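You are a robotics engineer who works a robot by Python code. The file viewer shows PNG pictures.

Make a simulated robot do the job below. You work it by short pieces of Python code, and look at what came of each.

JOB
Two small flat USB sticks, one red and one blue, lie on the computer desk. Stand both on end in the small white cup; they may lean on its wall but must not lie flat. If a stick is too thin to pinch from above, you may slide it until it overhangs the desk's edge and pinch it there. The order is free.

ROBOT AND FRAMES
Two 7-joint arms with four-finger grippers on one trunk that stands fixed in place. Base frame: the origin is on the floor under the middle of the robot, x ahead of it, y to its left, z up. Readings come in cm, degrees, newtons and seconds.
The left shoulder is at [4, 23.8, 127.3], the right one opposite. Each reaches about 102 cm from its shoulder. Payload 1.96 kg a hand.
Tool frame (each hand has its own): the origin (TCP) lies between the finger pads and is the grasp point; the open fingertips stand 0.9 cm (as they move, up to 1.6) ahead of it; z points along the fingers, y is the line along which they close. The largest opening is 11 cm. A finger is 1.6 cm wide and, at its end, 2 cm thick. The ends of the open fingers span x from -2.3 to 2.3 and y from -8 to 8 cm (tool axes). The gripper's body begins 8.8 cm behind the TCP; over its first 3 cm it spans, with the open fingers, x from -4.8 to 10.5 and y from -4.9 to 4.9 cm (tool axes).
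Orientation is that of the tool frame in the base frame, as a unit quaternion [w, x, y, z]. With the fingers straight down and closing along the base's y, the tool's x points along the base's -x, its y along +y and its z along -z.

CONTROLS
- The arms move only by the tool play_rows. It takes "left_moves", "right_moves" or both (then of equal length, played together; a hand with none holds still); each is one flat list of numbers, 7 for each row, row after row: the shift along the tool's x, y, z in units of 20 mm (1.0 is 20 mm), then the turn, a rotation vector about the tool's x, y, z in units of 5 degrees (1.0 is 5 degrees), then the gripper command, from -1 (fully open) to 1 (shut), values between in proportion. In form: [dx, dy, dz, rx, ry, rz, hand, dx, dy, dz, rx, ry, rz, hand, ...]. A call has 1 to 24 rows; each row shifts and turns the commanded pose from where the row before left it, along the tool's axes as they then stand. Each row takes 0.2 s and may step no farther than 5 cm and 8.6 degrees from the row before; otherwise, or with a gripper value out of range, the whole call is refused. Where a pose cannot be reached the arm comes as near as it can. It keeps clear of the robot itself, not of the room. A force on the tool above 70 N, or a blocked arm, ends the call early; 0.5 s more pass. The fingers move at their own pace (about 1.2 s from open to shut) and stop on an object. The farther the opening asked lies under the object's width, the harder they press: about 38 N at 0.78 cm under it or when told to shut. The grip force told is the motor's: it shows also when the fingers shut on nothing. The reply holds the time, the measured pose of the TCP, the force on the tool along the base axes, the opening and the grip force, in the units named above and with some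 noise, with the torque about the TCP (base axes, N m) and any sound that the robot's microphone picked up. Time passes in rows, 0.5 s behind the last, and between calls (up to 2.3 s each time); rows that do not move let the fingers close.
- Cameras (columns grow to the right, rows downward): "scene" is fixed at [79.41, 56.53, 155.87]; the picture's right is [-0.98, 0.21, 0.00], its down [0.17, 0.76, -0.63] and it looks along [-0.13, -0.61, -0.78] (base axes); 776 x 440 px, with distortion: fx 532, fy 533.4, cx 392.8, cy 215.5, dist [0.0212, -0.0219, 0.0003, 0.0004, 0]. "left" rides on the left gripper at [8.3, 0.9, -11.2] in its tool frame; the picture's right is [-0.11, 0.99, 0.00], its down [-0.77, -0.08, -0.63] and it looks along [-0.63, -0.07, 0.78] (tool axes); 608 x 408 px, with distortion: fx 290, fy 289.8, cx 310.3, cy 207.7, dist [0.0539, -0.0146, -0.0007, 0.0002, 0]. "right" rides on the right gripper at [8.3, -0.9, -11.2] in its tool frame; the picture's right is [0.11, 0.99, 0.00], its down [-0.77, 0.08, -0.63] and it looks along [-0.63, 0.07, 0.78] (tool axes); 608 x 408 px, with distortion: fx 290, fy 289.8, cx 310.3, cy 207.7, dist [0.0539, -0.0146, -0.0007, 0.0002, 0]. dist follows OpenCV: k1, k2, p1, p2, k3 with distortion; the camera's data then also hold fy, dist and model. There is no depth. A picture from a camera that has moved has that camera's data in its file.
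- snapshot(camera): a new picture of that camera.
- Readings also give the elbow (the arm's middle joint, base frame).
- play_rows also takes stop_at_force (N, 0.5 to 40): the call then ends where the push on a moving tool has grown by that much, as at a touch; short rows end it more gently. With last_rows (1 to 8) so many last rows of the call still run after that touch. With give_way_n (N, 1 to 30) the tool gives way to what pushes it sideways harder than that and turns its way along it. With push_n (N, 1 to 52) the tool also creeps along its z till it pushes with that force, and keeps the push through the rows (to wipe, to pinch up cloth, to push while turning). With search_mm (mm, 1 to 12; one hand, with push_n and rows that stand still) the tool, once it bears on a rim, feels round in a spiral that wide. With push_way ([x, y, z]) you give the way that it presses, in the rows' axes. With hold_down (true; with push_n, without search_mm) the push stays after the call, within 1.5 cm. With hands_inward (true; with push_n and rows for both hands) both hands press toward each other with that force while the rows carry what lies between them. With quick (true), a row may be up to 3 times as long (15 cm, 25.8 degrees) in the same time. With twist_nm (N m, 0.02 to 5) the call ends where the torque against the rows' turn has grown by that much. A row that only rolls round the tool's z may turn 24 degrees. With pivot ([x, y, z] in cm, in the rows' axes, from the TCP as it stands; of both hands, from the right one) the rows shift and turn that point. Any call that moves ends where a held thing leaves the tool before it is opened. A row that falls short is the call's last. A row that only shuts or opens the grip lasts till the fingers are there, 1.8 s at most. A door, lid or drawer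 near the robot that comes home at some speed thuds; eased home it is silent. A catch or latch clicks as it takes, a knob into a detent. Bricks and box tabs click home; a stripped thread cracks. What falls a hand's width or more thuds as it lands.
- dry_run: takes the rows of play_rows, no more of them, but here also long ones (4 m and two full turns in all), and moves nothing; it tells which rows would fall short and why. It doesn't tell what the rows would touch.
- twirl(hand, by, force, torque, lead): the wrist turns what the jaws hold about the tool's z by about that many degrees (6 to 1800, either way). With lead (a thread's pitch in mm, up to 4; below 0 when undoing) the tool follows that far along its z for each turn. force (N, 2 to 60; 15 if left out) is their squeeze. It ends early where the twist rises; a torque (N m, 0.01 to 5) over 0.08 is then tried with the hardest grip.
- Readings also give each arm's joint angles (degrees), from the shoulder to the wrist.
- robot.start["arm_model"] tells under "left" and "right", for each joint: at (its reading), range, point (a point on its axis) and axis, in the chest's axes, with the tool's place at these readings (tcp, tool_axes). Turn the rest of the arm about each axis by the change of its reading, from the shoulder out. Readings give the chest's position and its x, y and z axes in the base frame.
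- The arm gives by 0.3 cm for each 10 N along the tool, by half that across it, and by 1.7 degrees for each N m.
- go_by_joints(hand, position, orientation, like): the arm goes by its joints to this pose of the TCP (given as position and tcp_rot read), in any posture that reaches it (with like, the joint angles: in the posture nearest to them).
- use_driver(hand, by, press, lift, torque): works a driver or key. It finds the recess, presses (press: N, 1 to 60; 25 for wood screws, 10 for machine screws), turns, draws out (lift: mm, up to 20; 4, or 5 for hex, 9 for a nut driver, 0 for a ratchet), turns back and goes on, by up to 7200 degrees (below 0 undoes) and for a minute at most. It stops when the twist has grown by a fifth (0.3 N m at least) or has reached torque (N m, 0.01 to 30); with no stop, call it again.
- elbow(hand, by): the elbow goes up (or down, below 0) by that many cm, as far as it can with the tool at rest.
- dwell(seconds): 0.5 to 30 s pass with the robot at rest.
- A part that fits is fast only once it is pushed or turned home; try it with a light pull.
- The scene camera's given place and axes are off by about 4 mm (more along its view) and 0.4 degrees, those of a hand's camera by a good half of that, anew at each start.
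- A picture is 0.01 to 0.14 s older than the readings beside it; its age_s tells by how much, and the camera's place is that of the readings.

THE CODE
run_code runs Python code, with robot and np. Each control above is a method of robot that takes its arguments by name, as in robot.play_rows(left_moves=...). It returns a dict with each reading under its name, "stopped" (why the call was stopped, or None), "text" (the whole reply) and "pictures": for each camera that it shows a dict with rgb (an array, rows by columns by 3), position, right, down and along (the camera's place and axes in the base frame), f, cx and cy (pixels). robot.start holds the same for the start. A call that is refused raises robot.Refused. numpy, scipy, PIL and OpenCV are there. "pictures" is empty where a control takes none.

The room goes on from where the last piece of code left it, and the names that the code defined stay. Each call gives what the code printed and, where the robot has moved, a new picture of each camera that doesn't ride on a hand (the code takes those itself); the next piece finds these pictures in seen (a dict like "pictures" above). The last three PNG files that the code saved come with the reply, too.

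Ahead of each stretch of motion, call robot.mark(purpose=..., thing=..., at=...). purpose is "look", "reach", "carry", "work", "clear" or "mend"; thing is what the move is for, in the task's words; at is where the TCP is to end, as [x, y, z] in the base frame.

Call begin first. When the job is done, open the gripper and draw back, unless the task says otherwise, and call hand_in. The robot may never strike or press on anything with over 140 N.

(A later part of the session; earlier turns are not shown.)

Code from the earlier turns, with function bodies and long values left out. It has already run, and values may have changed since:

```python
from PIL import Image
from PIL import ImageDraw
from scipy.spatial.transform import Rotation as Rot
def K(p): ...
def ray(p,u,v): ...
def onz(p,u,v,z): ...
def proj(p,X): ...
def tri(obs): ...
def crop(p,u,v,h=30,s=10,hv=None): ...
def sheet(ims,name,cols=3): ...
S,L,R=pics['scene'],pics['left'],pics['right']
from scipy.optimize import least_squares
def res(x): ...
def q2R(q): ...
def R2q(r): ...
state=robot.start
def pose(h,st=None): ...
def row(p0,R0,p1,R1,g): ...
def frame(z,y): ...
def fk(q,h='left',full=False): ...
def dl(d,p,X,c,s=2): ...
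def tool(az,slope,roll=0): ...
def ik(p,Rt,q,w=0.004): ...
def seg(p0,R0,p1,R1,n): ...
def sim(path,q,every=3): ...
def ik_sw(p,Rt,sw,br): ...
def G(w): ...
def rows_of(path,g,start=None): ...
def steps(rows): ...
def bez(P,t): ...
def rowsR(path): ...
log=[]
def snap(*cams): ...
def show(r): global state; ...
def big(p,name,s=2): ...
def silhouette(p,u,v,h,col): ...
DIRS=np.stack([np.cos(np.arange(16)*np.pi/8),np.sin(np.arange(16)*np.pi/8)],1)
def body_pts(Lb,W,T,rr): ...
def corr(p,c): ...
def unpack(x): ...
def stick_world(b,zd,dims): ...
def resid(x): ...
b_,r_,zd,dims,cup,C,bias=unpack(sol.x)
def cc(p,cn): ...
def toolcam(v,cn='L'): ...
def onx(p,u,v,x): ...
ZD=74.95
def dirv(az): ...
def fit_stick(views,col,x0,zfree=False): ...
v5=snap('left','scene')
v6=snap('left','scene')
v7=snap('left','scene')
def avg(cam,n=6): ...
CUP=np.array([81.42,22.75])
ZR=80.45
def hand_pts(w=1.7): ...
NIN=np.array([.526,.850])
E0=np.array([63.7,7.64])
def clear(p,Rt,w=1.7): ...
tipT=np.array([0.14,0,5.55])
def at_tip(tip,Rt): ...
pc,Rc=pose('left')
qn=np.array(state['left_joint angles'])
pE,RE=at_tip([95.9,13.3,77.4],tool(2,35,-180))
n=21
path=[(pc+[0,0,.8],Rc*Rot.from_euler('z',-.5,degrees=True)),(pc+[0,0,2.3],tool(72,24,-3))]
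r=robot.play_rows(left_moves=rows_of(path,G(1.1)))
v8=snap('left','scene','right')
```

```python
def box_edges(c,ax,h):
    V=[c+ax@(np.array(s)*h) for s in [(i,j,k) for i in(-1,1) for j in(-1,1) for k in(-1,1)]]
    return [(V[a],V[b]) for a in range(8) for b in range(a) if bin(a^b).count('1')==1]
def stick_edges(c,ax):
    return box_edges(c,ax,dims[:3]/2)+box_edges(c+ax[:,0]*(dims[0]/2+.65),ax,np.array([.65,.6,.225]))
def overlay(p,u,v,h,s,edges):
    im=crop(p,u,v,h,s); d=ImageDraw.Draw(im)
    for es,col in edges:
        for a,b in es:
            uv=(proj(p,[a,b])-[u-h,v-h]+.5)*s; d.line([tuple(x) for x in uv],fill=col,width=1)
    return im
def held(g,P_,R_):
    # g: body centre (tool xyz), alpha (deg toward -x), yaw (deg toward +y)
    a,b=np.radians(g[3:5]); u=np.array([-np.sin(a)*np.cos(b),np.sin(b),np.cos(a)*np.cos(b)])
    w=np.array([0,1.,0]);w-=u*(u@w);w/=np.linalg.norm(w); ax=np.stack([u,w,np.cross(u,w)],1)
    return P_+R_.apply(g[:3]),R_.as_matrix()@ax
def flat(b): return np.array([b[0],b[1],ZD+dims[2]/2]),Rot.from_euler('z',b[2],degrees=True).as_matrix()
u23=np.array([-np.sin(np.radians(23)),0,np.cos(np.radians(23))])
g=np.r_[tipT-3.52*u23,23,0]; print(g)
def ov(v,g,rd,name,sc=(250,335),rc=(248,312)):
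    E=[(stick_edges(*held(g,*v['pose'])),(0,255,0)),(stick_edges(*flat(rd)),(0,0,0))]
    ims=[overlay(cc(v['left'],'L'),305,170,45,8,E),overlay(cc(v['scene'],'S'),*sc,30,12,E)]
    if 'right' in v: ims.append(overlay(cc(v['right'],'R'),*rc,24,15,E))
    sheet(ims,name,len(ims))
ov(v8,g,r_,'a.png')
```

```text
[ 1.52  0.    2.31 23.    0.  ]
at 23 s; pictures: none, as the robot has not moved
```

View /workdir/runs/start0/a.png

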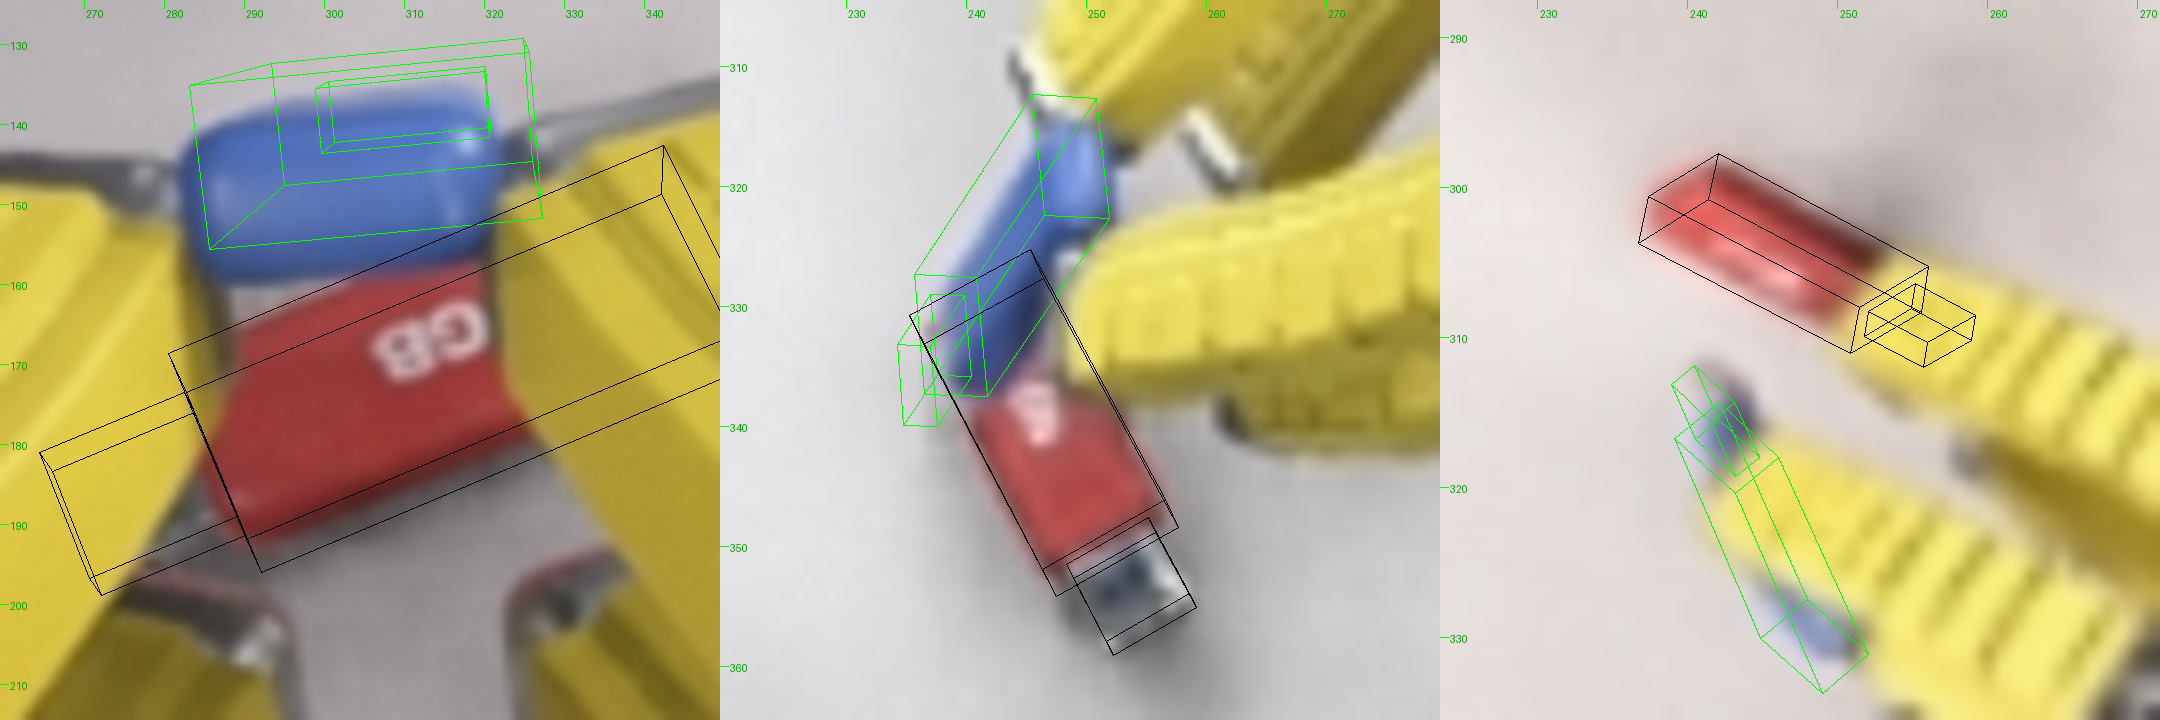

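```python
def fit_held(v,views,col,g0,skip={}):
    sp=[(silhouette(cc(v[c],c[0].upper()),u,w,h,col)@DIRS.T).max(0) for c,u,w,h in views]
    def f(g):
        c_,ax=held(g,*v['pose']); X=body_pts(*dims)@ax.T+c_; out=[]
        for (c,u,w,h),s_ in zip(views,sp):
            e=(proj(cc(v[c],c[0].upper()),X)@DIRS.T).max(0)-.1-s_
            e[skip.get(c,[])]=0; out+=list(e*(.5 if c=='left' else 1.5))
        return np.array(out)
    s=least_squares(f,g0,loss='soft_l1'); return s.x,s.fun.reshape(len(views),-1)
g1,e=fit_held(v8,[('left',302,148,30),('scene',245,326,18)],'b',g,{'scene':[1,2]});print(g1);print(e)
c_,ax=held(g1,np.zeros(3),Rot.identity()); print('tip in tool',c_+ax[:,0]*3.52)
c_,ax=held(g1,*v8['pose']); print('tip',c_+ax[:,0]*3.52, 'tool z',v8['pose'][1].apply([0,0,1]))
c_,ax=held(g1,*v7['pose']); print('at pickup',c_,ax[:,0])
ov(v8,g1,r_,'a2.png')
```

```text
[ 1.26 -0.15  2.25 24.35  1.32]
[[ 0.16  0.23 -0.14 -0.06 -0.25 -0.36  0.06  0.38 -0.02  0.06  0.1   0.
  -0.25  0.29  0.66  0.46]
 [-0.13  0.    0.    1.23  0.71  0.17 -0.12 -0.19 -0.03  0.1  -0.64 -0.31
   0.34  0.63  0.87 -0.34]]
tip in tool [-0.19 -0.07  5.45]
tip [95.57 13.37 77.23] tool z [ 0.82  0.03 -0.57]
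at pickup [66.2  14.4  75.63] [0.28 0.96 0.02]
at 23 s; pictures: none, as the robot has not moved
```

View /workdir/runs/start0/a2.png

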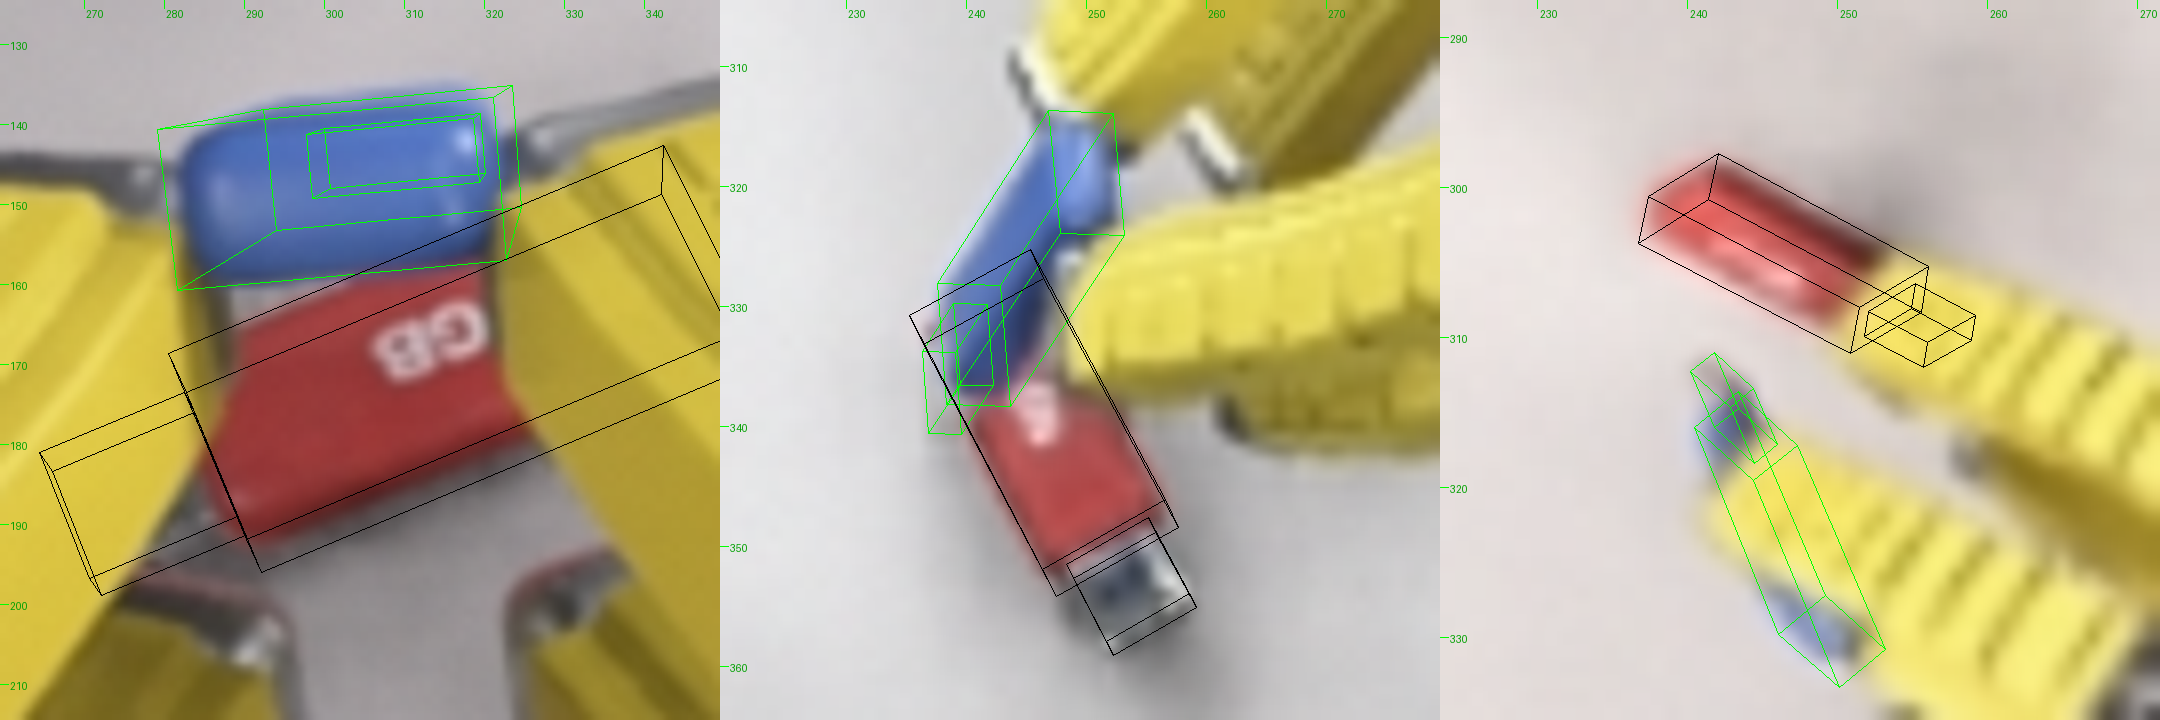

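```python
g=g1.copy(); tipT=np.array([-0.17,-0.07,5.45])
pc,Rc=pose('left')
Rk=tool(2,34.5,-180)
path=[at_tip(t,Rk) for t in ([96.05,13.37,76.85],[96.35,13.37,76.35],[96.4,13.37,75.85],[96.4,13.37,75.48])]
print([clear(*x) for x in path])
d=robot.dry_run(left_moves=rows_of(path,G(1.1)))['text'];print(d)
if d.startswith('every'):
    robot.mark(purpose='reach',thing='red USB stick, with the blue stick as a hook',at=[float(x) for x in path[-1][0]])
    r=robot.play_rows(left_moves=rows_of(path,G(1.1)),stop_at_force=4); show(r)
    v9=snap('left','scene','right'); print(v9['pose'][0]+v9['pose'][1].apply(tipT))
    ov(v9,g,r_,'a.png')
```

```text
[array([ 2.3,  1.5, 13.6]), array([ 1.8,  1.3, 13.4]), array([ 1.3,  1.3, 13.4]), array([ 1. ,  1.3, 13.4])]
every row is in reach
stopped None | p [91.96, 13.25, 78.81] w 1.63 gf 18.1 F [-0.2, 0.0, 0.2] q [63.7, 0.0, -96.7, 18.8, 29.7, -24.4, -98.4] elb [43.49, 20.56, 107.14]
[96.35 13.47 75.59]
at 24 s; pictures: scene
```

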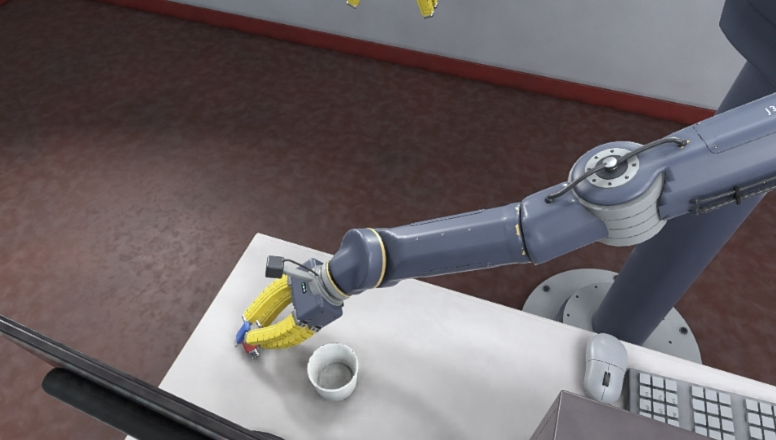

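View /workdir/runs/start0/a.png

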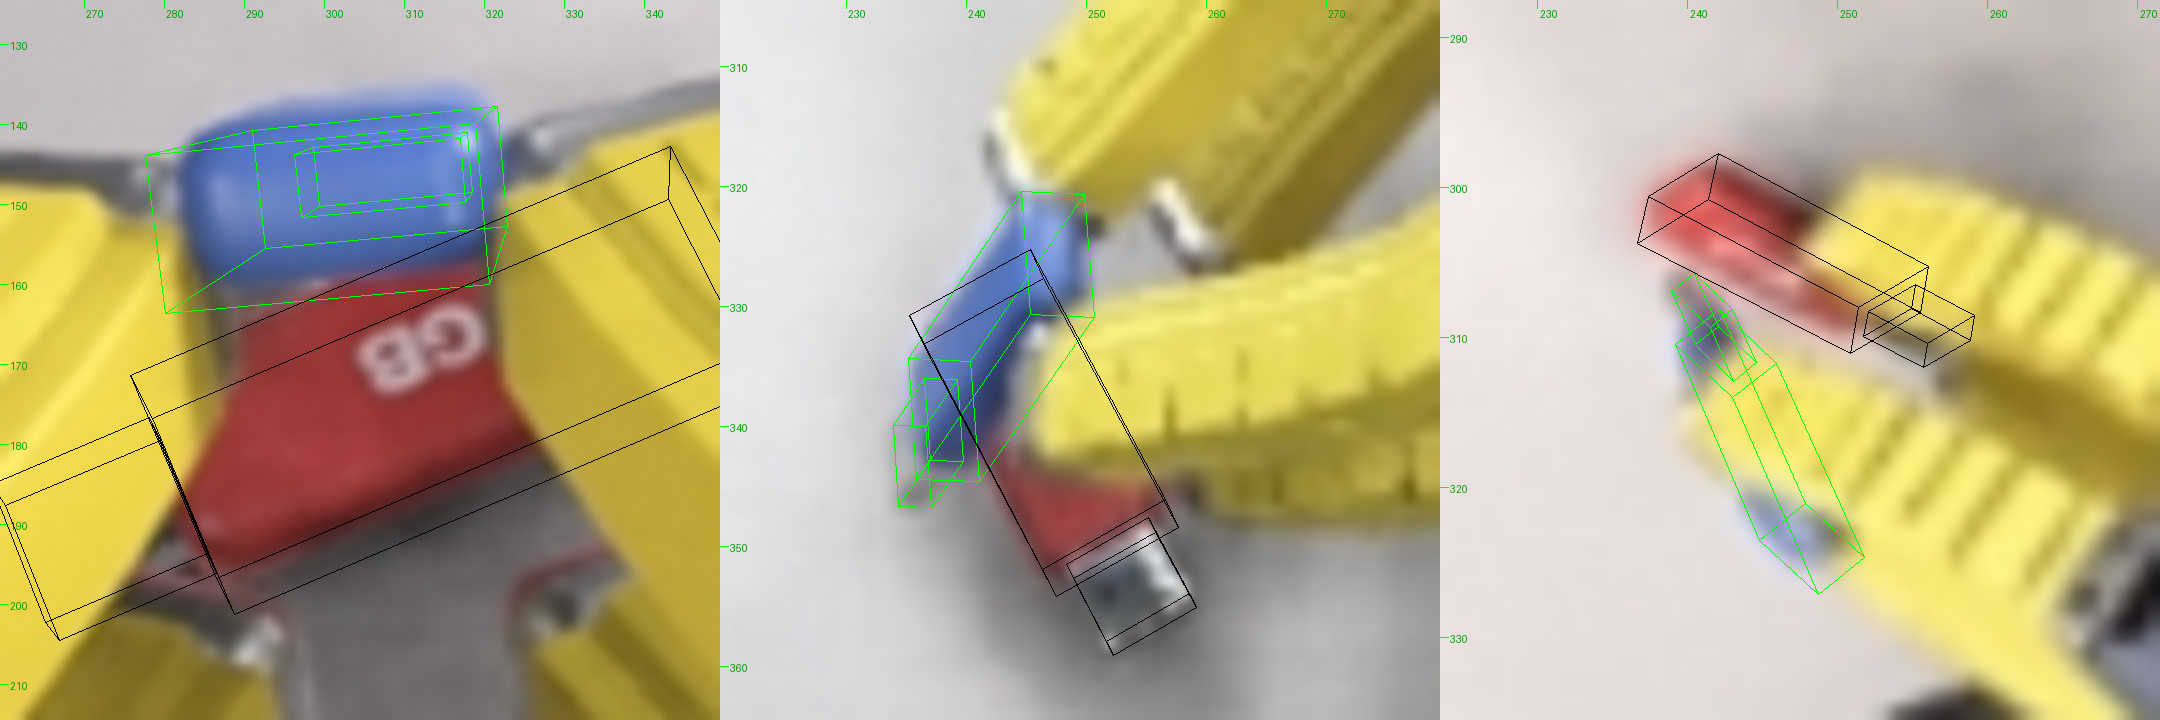

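```python
Rm=None
def pose_from_cam(p):
    B=np.stack([p['right'],p['down'],p['along']],1); R_=Rot.from_matrix(B)*Rm.inv()
    return p['position']-R_.apply(pm),R_
Ps,Rs=pose('left',robot.start); Lp=robot.start['pictures'].get('left',L)
Rm=Rs.inv()*Rot.from_matrix(np.stack([L['right'],L['down'],L['along']],1)); pm=Rs.inv().apply(L['position']-Ps); print(pm)
for v in (v7,v8,v9): print(v['pose'][0],pose_from_cam(v['left'])[0])
tip0=np.array([96.38,13.42,75.5])
n=8
path=[at_tip(np.r_[(tip0+6*t*dirv(200))[:2],75.45],tool(2-4*t,34.5+2.5*t,-180)) for t in np.arange(1,n+1)/n]
print([clear(*x) for x in path])
robot.mark(purpose='work',thing='red USB stick, drawn into reach with the blue stick',at=[float(x) for x in path[-1][0]])
st=pose_from_cam(v9['left'])
r=robot.play_rows(left_moves=rows_of(path,G(1.1),start=st),stop_at_force=5); show(r)
v10=snap('left','scene','right'); v10['pose']=pose_from_cam(v10['left']); print(v10['pose'][0]+v10['pose'][1].apply(tipT))
rp=np.array([89.3,11.2,90]); 
ov(v10,g,rp,'c1.png',sc=(278,322),rc=(268,297))
```

```text
[  8.36   0.83 -11.09]
[65.58 12.95 77.67] [65.42 12.91 77.73]
[91.22 13.12 80.51] [91.03 13.25 80.3 ]
[91.96 13.25 78.81] [91.81 13.28 78.8 ]
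[array([ 0.9,  1.4, 13.9]), array([ 1. ,  1.5, 14.4]), array([ 1. ,  1.5, 15. ]), array([ 1. ,  1.5, 15.6]), array([ 1. ,  1.7, 16.1]), array([ 1.1,  1.8, 16.6]), array([ 1.1,  1.9, 17.1]), array([ 1.1,  2.1, 17.7])]
stopped None | p [86.67, 11.55, 78.83] w 1.63 gf 17.8 F [0.9, 0.4, -0.8] q [64.1, 12.3, -96.7, 49.6, 26.8, -41.7, -86.7] elb [43.3, 29.98, 107.55]
[90.77 11.44 75.14]
at 26 s; pictures: scene
```

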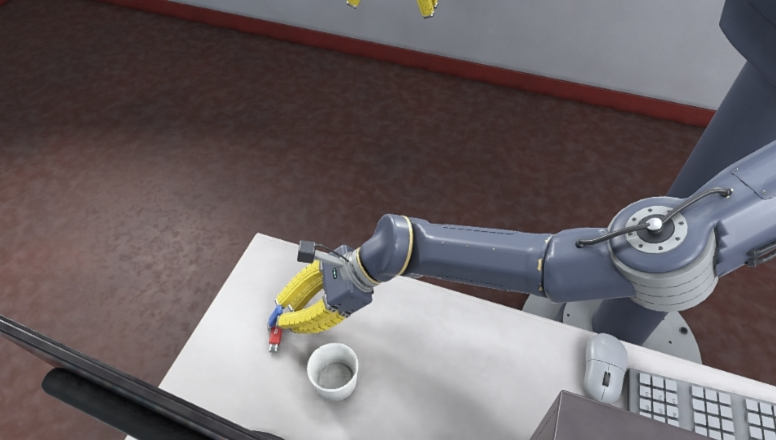

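```python
v10['pose']=pose('left'); print(v10['pose'][0]+v10['pose'][1].apply(tipT))
rp=np.array([89.4,12.1,78]); 
ov(v10,g,rp,'c2.png',sc=(278,330),rc=(268,297))
big(v10['left'],'c3.png')
```

```text
[90.92 11.51 75.41]
at 26 s; pictures: c3.png
```

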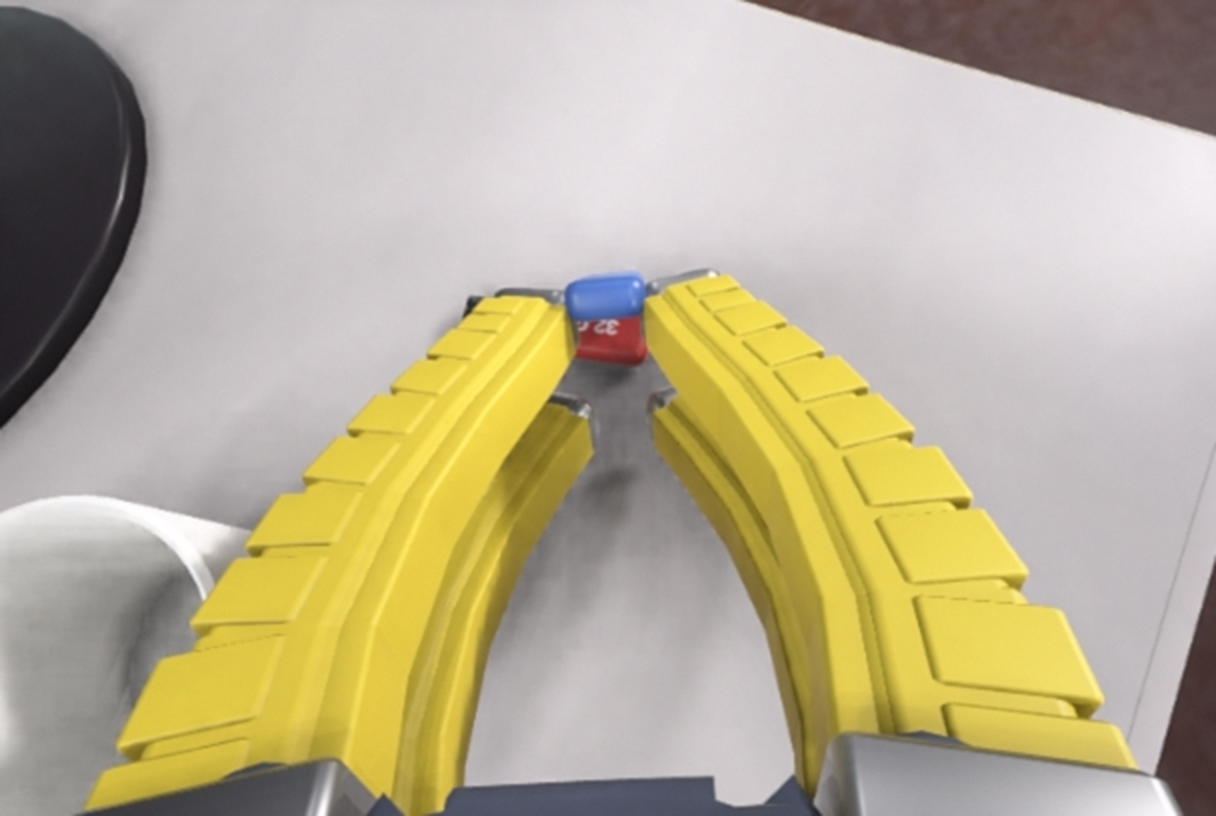

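View /workdir/runs/start0/c2.png

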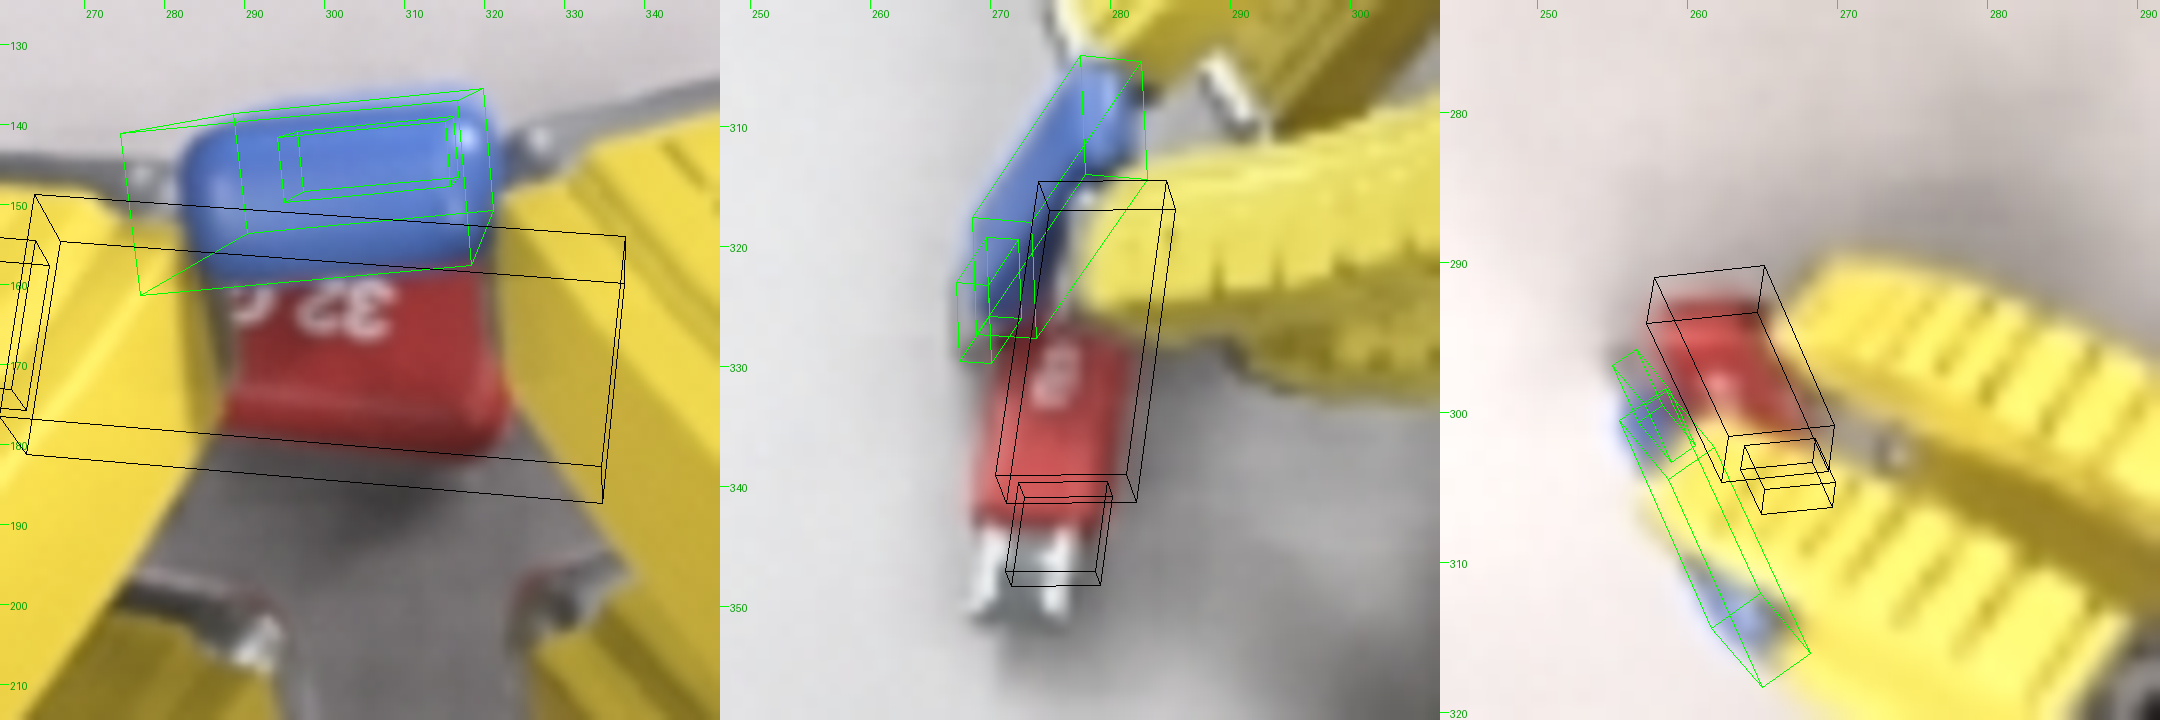

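```python
S10=cc(v10['scene'],'S'); L10=cc(v10['left'],'L')
print([onz(S10,u,v,75.5) for u,v in [(268.3,343),(279.3,343.3),(270.5,329),(281.7,329)]])
print([onz(L10,u,v,75.3) for u,v in [(288,178.5),(316,182.5),(323,176)]])
def push_sim(b,hooks,rho,mu,com,off=.45):
    """hooks: (x,y,az) of the blue tip; the hook is a 1.2 x 0.5 box whose near face lies off nearer than the tip"""
    x=np.array([b[0],b[1],np.radians(b[2])]); x[:2]+=com*np.array([np.cos(x[2]),np.sin(x[2])]); out=[]
    def pts(h):
        f=dirv(h[2])[:2];l=np.array([-f[1],f[0]]); return [np.array(h[:2])-off*f+s*.6*l for s in(-1,1)]
    for h0,h1 in zip(hooks[:-1],hooks[1:]):
        m=max(1,int(np.linalg.norm(np.array(h1[:2])-h0[:2])/.02))
        for k in range(m):
            A_=pts(np.array(h0)+(np.array(h1)-h0)*k/m);B_=pts(np.array(h0)+(np.array(h1)-h0)*(k+1)/m)
            for a,bb in zip(A_,B_):
                t=np.array([np.cos(x[2]),np.sin(x[2])]); nin=np.array([-t[1],t[0]]); rr=bb-x[:2]
                pen=rr@nin+.89
                if pen>0 and pen<.3 and -2.15<rr@t+com<2.2:
                    J=np.array([[1,0,-rr[1]],[0,1,rr[0]]]); M=np.diag([1,1,1/rho**2]); Am=J@M@J.T
                    v=nin*pen+t*((bb-a)@t); f=np.linalg.solve(Am,v)
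                    if f@nin<=0 or abs(f@t)>mu*(f@nin):
                        f=nin+mu*np.sign(f@t)*t; f*=pen/(nin@Am@f)
                    x=x+M@J.T@f
        t=np.array([np.cos(x[2]),np.sin(x[2])])
        out.append(np.r_[x[:2]-com*t,np.degrees(x[2]),(B_[1]-x[:2])@t+com])
    return np.array(out)
H=[(96.35,13.47,2),(90.92,11.51,-2)]
for rho in (1.6,2.0,2.4,3.0):
    for mu in (.05,.15,.3,.6):
        print(rho,mu,[push_sim(r_,H,rho,mu,com)[-1] for com in (0.,.3,.6)])
```

```text
[array([91.16, 14.54, 75.5 ]), array([89.42, 14.98, 75.5 ]), array([90.63, 12.11, 75.5 ]), array([88.82, 12.51, 75.5 ])]
[array([88.85, 12.84, 75.3 ]), array([88.39, 11.19, 75.3 ]), array([88.75, 10.74, 75.3 ])]
1.6 0.05 [array([89.72, 12.79, 78.65, -0.5 ]), array([89.94, 13.08, 66.26, -0.65]), array([90.31, 13.41, 54.49, -0.94])]
1.6 0.15 [array([89.64, 12.44, 82.54, -0.2 ]), array([89.78, 12.76, 69.2 , -0.34]), array([90.2 , 13.24, 53.85, -0.73])]
1.6 0.3 [array([89.59, 11.88, 87.17,  0.29]), array([89.58, 12.12, 77.48,  0.21]), array([89.98, 12.94, 53.85, -0.35])]
1.6 0.6 [array([89.55, 10.95, 87.69,  1.22]), array([89.53, 11.71, 81.81,  0.55]), array([89.66, 12.5 , 52.99,  0.2 ])]
2.0 0.05 [array([89.65, 12.59, 84.1 , -0.38]), array([89.76, 12.85, 75.53, -0.51]), array([89.98, 13.14, 65.5 , -0.71])]
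2.0 0.15 [array([89.61, 12.29, 86.02, -0.11]), array([89.67, 12.53, 77.82, -0.22]), array([89.87, 12.91, 65.85, -0.46])]
2.0 0.3 [array([89.59, 11.85, 87.21,  0.32]), array([89.57, 11.96, 82.97,  0.28]), array([89.67, 12.48, 67.78, -0.02])]
2.0 0.6 [array([89.56, 11.08, 87.56,  1.09]), array([89.56, 11.64, 85.66,  0.56]), array([89.48, 11.98, 68.38,  0.51])]
2.4 0.05 [array([89.62, 12.4 , 86.56, -0.22]), array([89.67, 12.64, 81.28, -0.38]), array([89.79, 12.88, 73.73, -0.53])]
2.4 0.15 [array([89.6 , 12.13, 87.11,  0.04]), array([89.62, 12.33, 82.91, -0.1 ]), array([89.7 , 12.61, 74.56, -0.26])]
2.4 0.3 [array([89.58, 11.79, 87.27,  0.38]), array([89.58, 11.87, 85.57,  0.32]), array([89.58, 12.16, 76.51,  0.18])]
2.4 0.6 [array([89.56, 11.27, 87.44,  0.9 ]), array([89.57, 11.6 , 87.05,  0.57]), array([89.5 , 11.78, 77.12,  0.56])]
3.0 0.05 [array([89.6 , 12.07, 87.34,  0.1 ]), array([89.62, 12.35, 85.75, -0.16]), array([89.65, 12.55, 81.57, -0.3 ])]
3.0 0.15 [array([89.59, 11.84, 87.42,  0.33]), array([89.6 , 12.08, 86.48,  0.1 ]), array([89.61, 12.28, 82.36, -0.03])]
3.0 0.3 [array([89.58, 11.66, 87.42,  0.51]), array([89.58, 11.77, 87.04,  0.4 ]), array([89.57, 11.89, 83.32,  0.34])]
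3.0 0.6 [array([89.57, 11.56, 87.31,  0.6 ]), array([89.57, 11.56, 87.15,  0.61]), array([89.54, 11.67, 83.58,  0.56])]
at 26 s; pictures: none, as the robot has not moved
```

```python
rp=np.array([89.78,12.65,77.])
MODELS=[(2.0,.1,.3),(1.6,.1,0.05),(2.4,.1,.55),(2.0,.3,.3),(1.8,.03,.2)]
SH=np.array([4.05,23.85,127.29])
def pick_pose(b,slope=24,dd=1.15):
    R_=tool(b[2],slope,-180); e=np.array([b[0],b[1],75.0])+(dd-2.22)*dirv(b[2])
    return e+[0,0,.43]-R_.apply([-2.04,0,1.1]),R_
def judge(b):
    p_,R_=pick_pose(b); return np.round(np.linalg.norm(p_-R_.apply([0,0,22.78])-SH),1),clear(p_,R_,2.9)[1]
for H in ([(90.92,11.51,-2),(90.0,12.55,-2),(85.5,12.8,-2),(82.5,11.7,0)],
          [(90.92,11.51,-2),(90.0,12.55,-2),(85.5,12.8,-2),(83.5,11.6,0),(81,12.2,0)],
          [(90.92,11.51,-2),(90.0,12.55,-2),(85.5,12.8,-2),(84.3,11.3,0),(81.3,12.2,0)],
          [(90.92,11.51,-2),(90.0,12.55,-2),(85,12.8,-2),(84,11.1,0),(81.5,11.8,0)]):
    print(H)
    for m in MODELS:
        o=push_sim(rp,H,*m); print('  ',o[1],o[-1],judge(o[-1]))
for tip,az,sl in [((90,12.55),-2,38),((87.5,12.7),-2,42),((85.5,12.8),-2,45),((84,11.2),0,45),((81.5,11.8),0,45)]:
    print(clear(*at_tip([*tip,75.45],tool(az,sl,-180))))
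```

```text
[(90.92, 11.51, -2), (90.0, 12.55, -2), (85.5, 12.8, -2), (82.5, 11.7, 0)]
   [84.73 14.4  51.08 -0.55] [84.27 14.77 39.48 -3.29] (np.float64(78.4), np.float64(1.3))
   [84.17 13.32 84.53  0.18] [81.76 13.6  60.97 -1.  ] (np.float64(83.6), np.float64(3.1))
   [85.01 14.63 45.83 -0.83] [84.71 14.91 38.91 -3.71] (np.float64(78.6), np.float64(1.2))
   [84.68 14.29 45.28 -0.35] [84.24 14.59 34.63 -3.1 ] (np.float64(77.1), np.float64(1.3))
   [84.57 14.29 57.97 -0.47] [83.97 14.73 41.91 -3.06] (np.float64(78.9), np.float64(1.2))
[(90.92, 11.51, -2), (90.0, 12.55, -2), (85.5, 12.8, -2), (83.5, 11.6, 0), (81, 12.2, 0)]
   [84.73 14.4  51.08 -0.55] [84.45 14.61 44.01 -4.06] (np.float64(79.9), np.float64(1.5))
   [84.17 13.32 84.53  0.18] [81.41 14.31 29.43 -1.49] (np.float64(73.6), np.float64(1.3))
   [85.01 14.63 45.83 -0.83] [84.84 14.78 42.07 -4.51] (np.float64(79.6), np.float64(1.4))
   [84.68 14.29 45.28 -0.35] [84.44 14.44 39.64 -4.05] (np.float64(78.7), np.float64(1.6))
   [84.57 14.29 57.97 -0.47] [84.17 14.57 47.23 -3.75] (np.float64(80.7), np.float64(1.5))
[(90.92, 11.51, -2), (90.0, 12.55, -2), (85.5, 12.8, -2), (84.3, 11.3, 0), (81.3, 12.2, 0)]
   [84.73 14.4  51.08 -0.55] [84.73 14.4  51.08 -3.68] (np.float64(82.4), np.float64(1.9))
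   [84.17 13.32 84.53  0.18] [82.04 14.34 25.12 -1.73] (np.float64(73.1), np.float64(1.2))
   [85.01 14.63 45.83 -0.83] [85.01 14.63 45.83 -4.21] (np.float64(80.9), np.float64(1.7))
   [84.68 14.29 45.28 -0.35] [84.68 14.29 45.28 -3.76] (np.float64(80.6), np.float64(1.9))
   [84.57 14.29 57.97 -0.47] [84.47 14.34 55.49 -3.32] (np.float64(83.7), np.float64(2.0))
[(90.92, 11.51, -2), (90.0, 12.55, -2), (85, 12.8, -2), (84, 11.1, 0), (81.5, 11.8, 0)]
   [84.49 14.6  45.85 -0.79] [84.49 14.6  45.85 -3.97] (np.float64(80.5), np.float64(1.5))
   [83.67 13.35 83.54  0.17] [82.04 14.09 32.49 -1.74] (np.float64(74.9), np.float64(1.6))
   [84.81 14.82 41.54 -1.11] [84.81 14.82 41.54 -4.42] (np.float64(79.4), np.float64(1.4))
   [84.42 14.46 40.59 -0.56] [84.42 14.46 40.59 -3.9 ] (np.float64(79.0), np.float64(1.6))
   [84.29 14.5  52.12 -0.68] [84.29 14.5  52.12 -3.64] (np.float64(82.4), np.float64(1.7))
[ 1.2  1.  17. ]
[ 1.5  1.4 18. ]
[ 1.7  1.8 18.8]
[ 1.7  4.  21.1]
[ 1.7  4.  21.9]
at 26 s; pictures: none, as the robot has not moved
```

```python
H=[(90.92,11.51,-2),(90.95,12.3,0),(90.65,13.05,2),(89.9,13.4,4),(88.9,13.55,5),(87.9,13.55,6),(86.9,13.5,7),(85.9,13.4,7),(84.4,13.22,7),(82.9,13.03,7),(81.4,12.85,7),(79.9,12.66,7)]
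SL=[37,38.5,40,41.5,43,44,45,45,45,45,45,45]
for m in MODELS:
    o=push_sim(rp,H,*m); print('  ',o[3],o[6],o[-1])
path=[at_tip([h[0],h[1],75.45],tool(h[2],s_,-180)) for h,s_ in zip(H[1:],SL[1:])]
print([clear(*x)[:2] for x in path]); print(steps(rows_of(path,0)))
print(robot.dry_run(left_moves=rows_of(path,G(1.1)))['text'])
```

```text
[87.59 13.04 94.64  1.  ] [84.61 12.86 96.63  0.99] [78.6  12.19 96.57  0.92]
   [87.61 12.93 94.92  1.1 ] [84.62 12.85 96.85  0.99] [78.58 12.34 96.67  0.76]
   [87.42 13.19 84.96  1.  ] [84.57 12.91 94.82  0.96] [78.61 12.09 96.43  1.02]
   [87.57 13.25 94.24  0.8 ] [84.57 13.18 96.39  0.66] [78.58 12.37 96.4   0.73]
   [87.61 12.86 94.82  1.18] [84.64 12.61 96.89  1.23] [78.63 12.01 96.79  1.09]
[array([1.2, 1.5]), array([1.3, 1.1]), array([1.5, 1.2]), array([1.6, 1.4]), array([1.6, 1.6]), array([1.7, 1.9]), array([1.7, 2.2]), array([1.7, 2.5]), array([1.7, 3. ]), array([1.7, 3.7]), array([1.7, 4.4])]
(np.float64(1.5119854496654395), np.float64(2.499954305519565))
every row is in reach
at 26 s; pictures: scene
```

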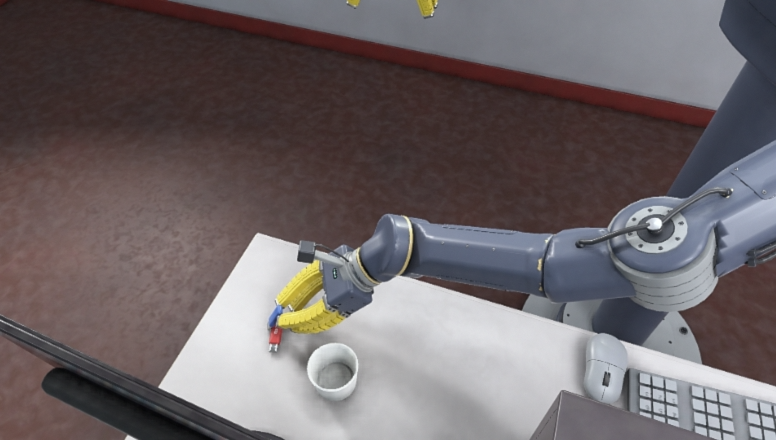

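```python
H=[(90.92,11.51,-2),(90.95,12.3,1.5),(90.65,13.0,4.5),(89.9,13.3,6),(88.9,13.4,7),(87.9,13.4,7),(86.9,13.33,7),(85.9,13.22,7),(84.4,13.04,7),(82.9,12.86,7)]
for m in MODELS: print(push_sim(rp,H,*m)[-1])
path=[at_tip([h[0],h[1],75.45],tool(h[2],s_,-180)) for h,s_ in zip(H[1:],SL[1:])]
print([clear(*x)[1] for x in path])
robot.mark(purpose='work',thing='red USB stick, drawn into reach with the blue stick',at=[float(x) for x in path[-1][0]])
r=robot.play_rows(left_moves=rows_of(path,G(1.1)),stop_at_force=5); show(r)
v11=snap('left','scene','right'); print(v11['pose'][0]+v11['pose'][1].apply(tipT))
ov(v11,g,[81.6,12.4,97],'d1.png',sc=(318,320),rc=(296,297))
big(v11['left'],'d2.png')
Image.open('d1.png').save('d3.png')
```

```text
[81.6  12.42 96.54  0.89]
[81.59 12.52 96.69  0.79]
[81.45 13.02 84.88  0.46]
[81.57 12.61 96.39  0.7 ]
[81.62 12.25 96.76  1.05]
[np.float64(1.7), np.float64(1.6), np.float64(1.6), np.float64(1.8), np.float64(1.8), np.float64(2.1), np.float64(2.4), np.float64(2.7), np.float64(3.2)]
stopped None | p [79.4, 12.46, 79.2] w 1.63 gf 18.6 F [-0.4, 0.5, -0.1] q [63.4, 18.7, -93.2, 69.3, 39.8, -66.3, -77.9] elb [42.28, 34.71, 107.75]
[83.09 12.96 75.22]
at 30 s; pictures: scene, d2.png
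```

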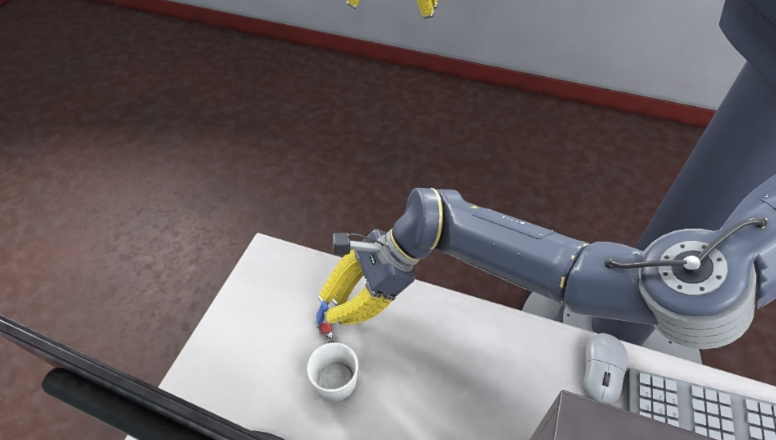

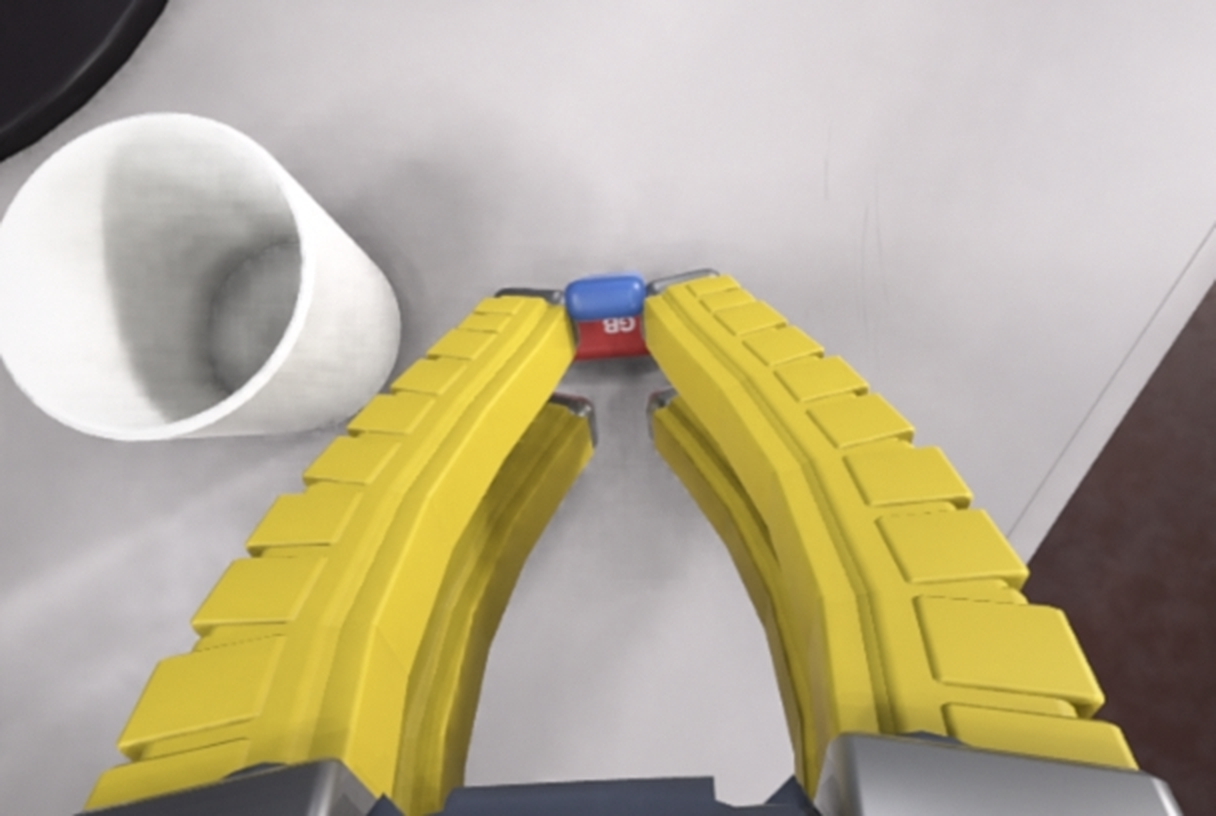

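```python
S11=cc(v11['scene'],'S'); L11=cc(v11['left'],'L')
sheet([crop(S11,325,325,25,14),crop(L11,305,165,35,10),crop(cc(v10['left'],'L'),305,165,35,10)],'e1.png')
print([onz(L11,u,v,75.3) for u,v in [(290,180),(324,177)]])
```

```text
[array([80.91, 13.68, 75.3 ]), array([81.15, 11.6 , 75.3 ])]
at 30 s; pictures: none, as the robot has not moved
```

View /workdir/runs/start0/d1.png

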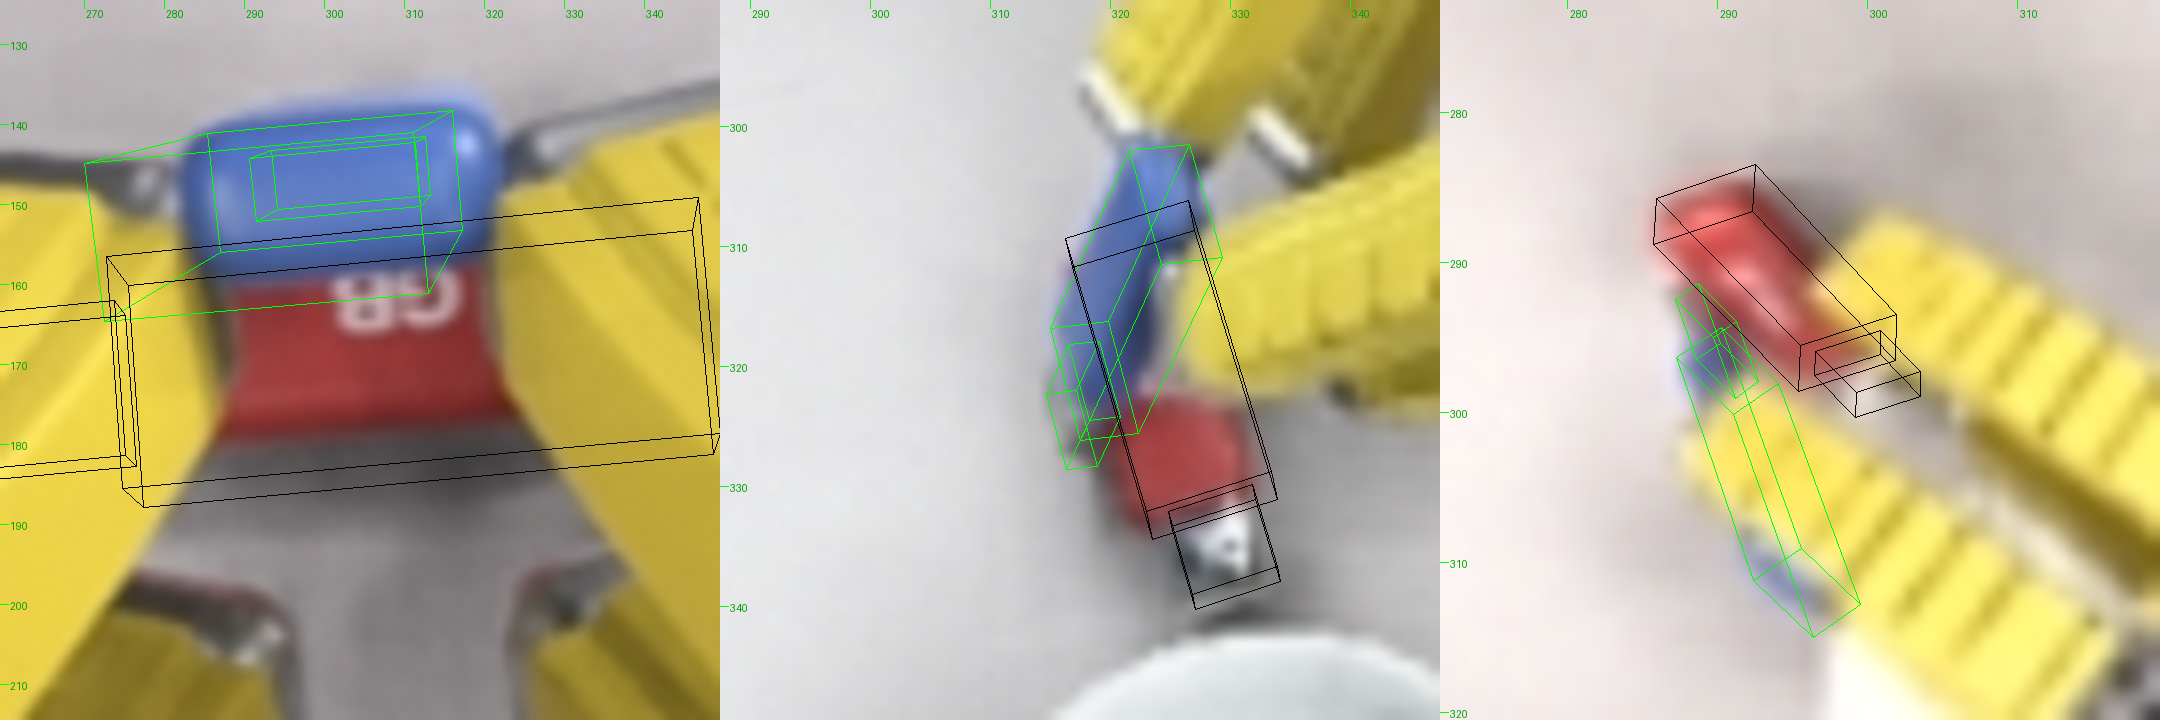

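```python
for i in range(3):
    s_=robot.snapshot(camera='left'); print(list(s_.keys()) if i==0 else '',s_['pictures']['left']['position'],pose_from_cam(s_['pictures']['left'])[0])
print(pose_from_cam(v11['left'])[0],pose('left')[0],path[-1][0])
for v in log:
    P_,R_=v['pose']; p=v['left']; B=Rot.from_matrix(np.stack([p['right'],p['down'],p['along']],1))
    print(R_.inv().apply(p['position']-P_),np.degrees((Rm.inv()*R_.inv()*B).as_rotvec()))
print(np.degrees((pose('left')[1].inv()*path[-1][1]).as_rotvec()),np.degrees((pose_from_cam(v11['left'])[1].inv()*path[-1][1]).as_rotvec()))
```

```text
['stopped', 'text', 'taken', 'pictures'] [77.53 11.11 92.97] [79.3  12.14 79.21]
 [77.53 11.11 92.97] [79.3  12.14 79.21]
 [77.53 11.11 92.97] [79.3  12.14 79.21]
[79.3  12.14 79.21] [79.4  12.46 79.2 ] [79.2  12.34 79.42]
[  8.24   0.91 -11.18] [ 0.18  0.27 -0.06]
[  8.33   0.86 -10.99] [0.14 0.12 0.02]
[  8.41   1.01 -11.08] [ 0.06  0.15 -0.05]
[  8.47   0.82 -11.36] [ 0.06  0.05 -0.06]
[  8.38   0.97 -11.16] [-0.19  0.05 -0.07]
[  8.37   0.98 -11.17] [-0.15 -0.01 -0.09]
[  8.36   0.93 -11.17] [-0.12  0.19  0.02]
[  8.07   0.69 -11.13] [0.06 0.   0.04]
[  8.24   0.78 -11.23] [0.15 0.06 0.1 ]
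[  8.03   0.84 -11.06] [0.12 0.17 0.07]
[  8.29   1.12 -11.18] [-0.08  0.06 -0.07]
[ 0.29  0.14 -0.31] [ 0.28  0.21 -0.22]
at 30 s; pictures: none, as the robot has not moved
```

```python
pm=np.array([8.3,.9,-11.18]); Rm=Rm*Rot.from_rotvec(np.radians([.04,.1,-.02]))
def fuse(v,cmd=None,wc=2):
    a=pose('left'); b=pose_from_cam(v['left']); Ps=[a[0],b[0]];Rs=[a[1],b[1]];W=[1,1]
    if cmd is not None: Ps.append(cmd[0]);Rs.append(cmd[1]);W.append(wc)
    est=np.average(Ps,0,W),Rot.concatenate(Rs).mean(W)
    v['pose']=est; p=dict(v['left']); p['position']=est[0]+est[1].apply(pm); p['right'],p['down'],p['along']=(est[1]*Rm).as_matrix().T; v['left']=p
    return est
cur=fuse(v11); print(cur[0],cur[0]+cur[1].apply(tipT))
rp=np.array([81.85,12.4,97.])
for H in ([(83.1,12.85,7),(81.8,12.65,7),(80.5,12.45,7),(79.6,11.9,7),(79.1,11.0,6),(78.4,10.4,5),(77.5,10.3,4),(76.6,10.6,3),(75.8,11.1,2),(75.2,11.7,1)],
          [(83.1,12.85,7),(81.8,12.65,7),(80.5,12.45,7),(79.7,11.8,7),(79.3,10.8,6),(78.6,10.2,5),(77.7,10.2,4),(76.8,10.6,3),(76.1,11.1,2),(75.5,11.8,1)]):
    for m in MODELS:
        o=push_sim(rp,H,*m,off=.38); print('  ',o[4],o[-2],o[-1],judge(o[-1]))
    print()
```

```text
[79.39 12.35 79.19] [83.08 12.85 75.21]
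   [77.11 11.64 87.15 -0.63] [74.83 12.48 60.05 -0.4 ] [74.2  12.97 54.55 -0.2 ] (np.float64(75.8), np.float64(7.7))
   [77.14 11.75 85.47 -0.71] [75.11 12.73 50.23 -0.62] [74.62 13.31 41.42 -0.53] (np.float64(71.9), np.float64(6.5))
   [77.1  11.53 88.21 -0.54] [74.67 12.24 66.27 -0.21] [73.99 12.65 62.36  0.07] (np.float64(78.3), np.float64(7.6))
   [77.08 11.04 90.03 -0.07] [74.51 11.72 82.75  0.08] [73.89 11.99 84.71  0.39] (np.float64(85.8), np.float64(7.0))
   [77.15 11.89 85.29 -0.85] [75.18 12.78 48.71 -0.68] [74.68 13.33 38.97 -0.55] (np.float64(71.3), np.float64(6.3))

   [77.35 11.7  85.42 -0.87] [75.28 12.65 55.34 -0.56] [74.67 13.24 47.93 -0.33] (np.float64(74.0), np.float64(6.8))
   [77.4  11.81 83.14 -0.95] [75.66 12.88 43.55 -0.79] [75.25 13.53 31.69 -0.71] (np.float64(69.7), np.float64(5.3))
   [77.32 11.59 86.93 -0.77] [75.07 12.41 62.93 -0.35] [74.37 12.9  57.85 -0.03] (np.float64(77.0), np.float64(7.5))
   [77.3  11.15 87.43 -0.35] [74.92 12.16 72.19 -0.21] [74.25 12.63 71.05  0.05] (np.float64(81.4), np.float64(7.0))
   [77.4  11.93 83.7  -1.07] [75.61 12.86 45.43 -0.77] [75.12 13.48 34.17 -0.62] (np.float64(70.2), np.float64(5.6))
at 30 s; pictures: none, as the robot has not moved
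```

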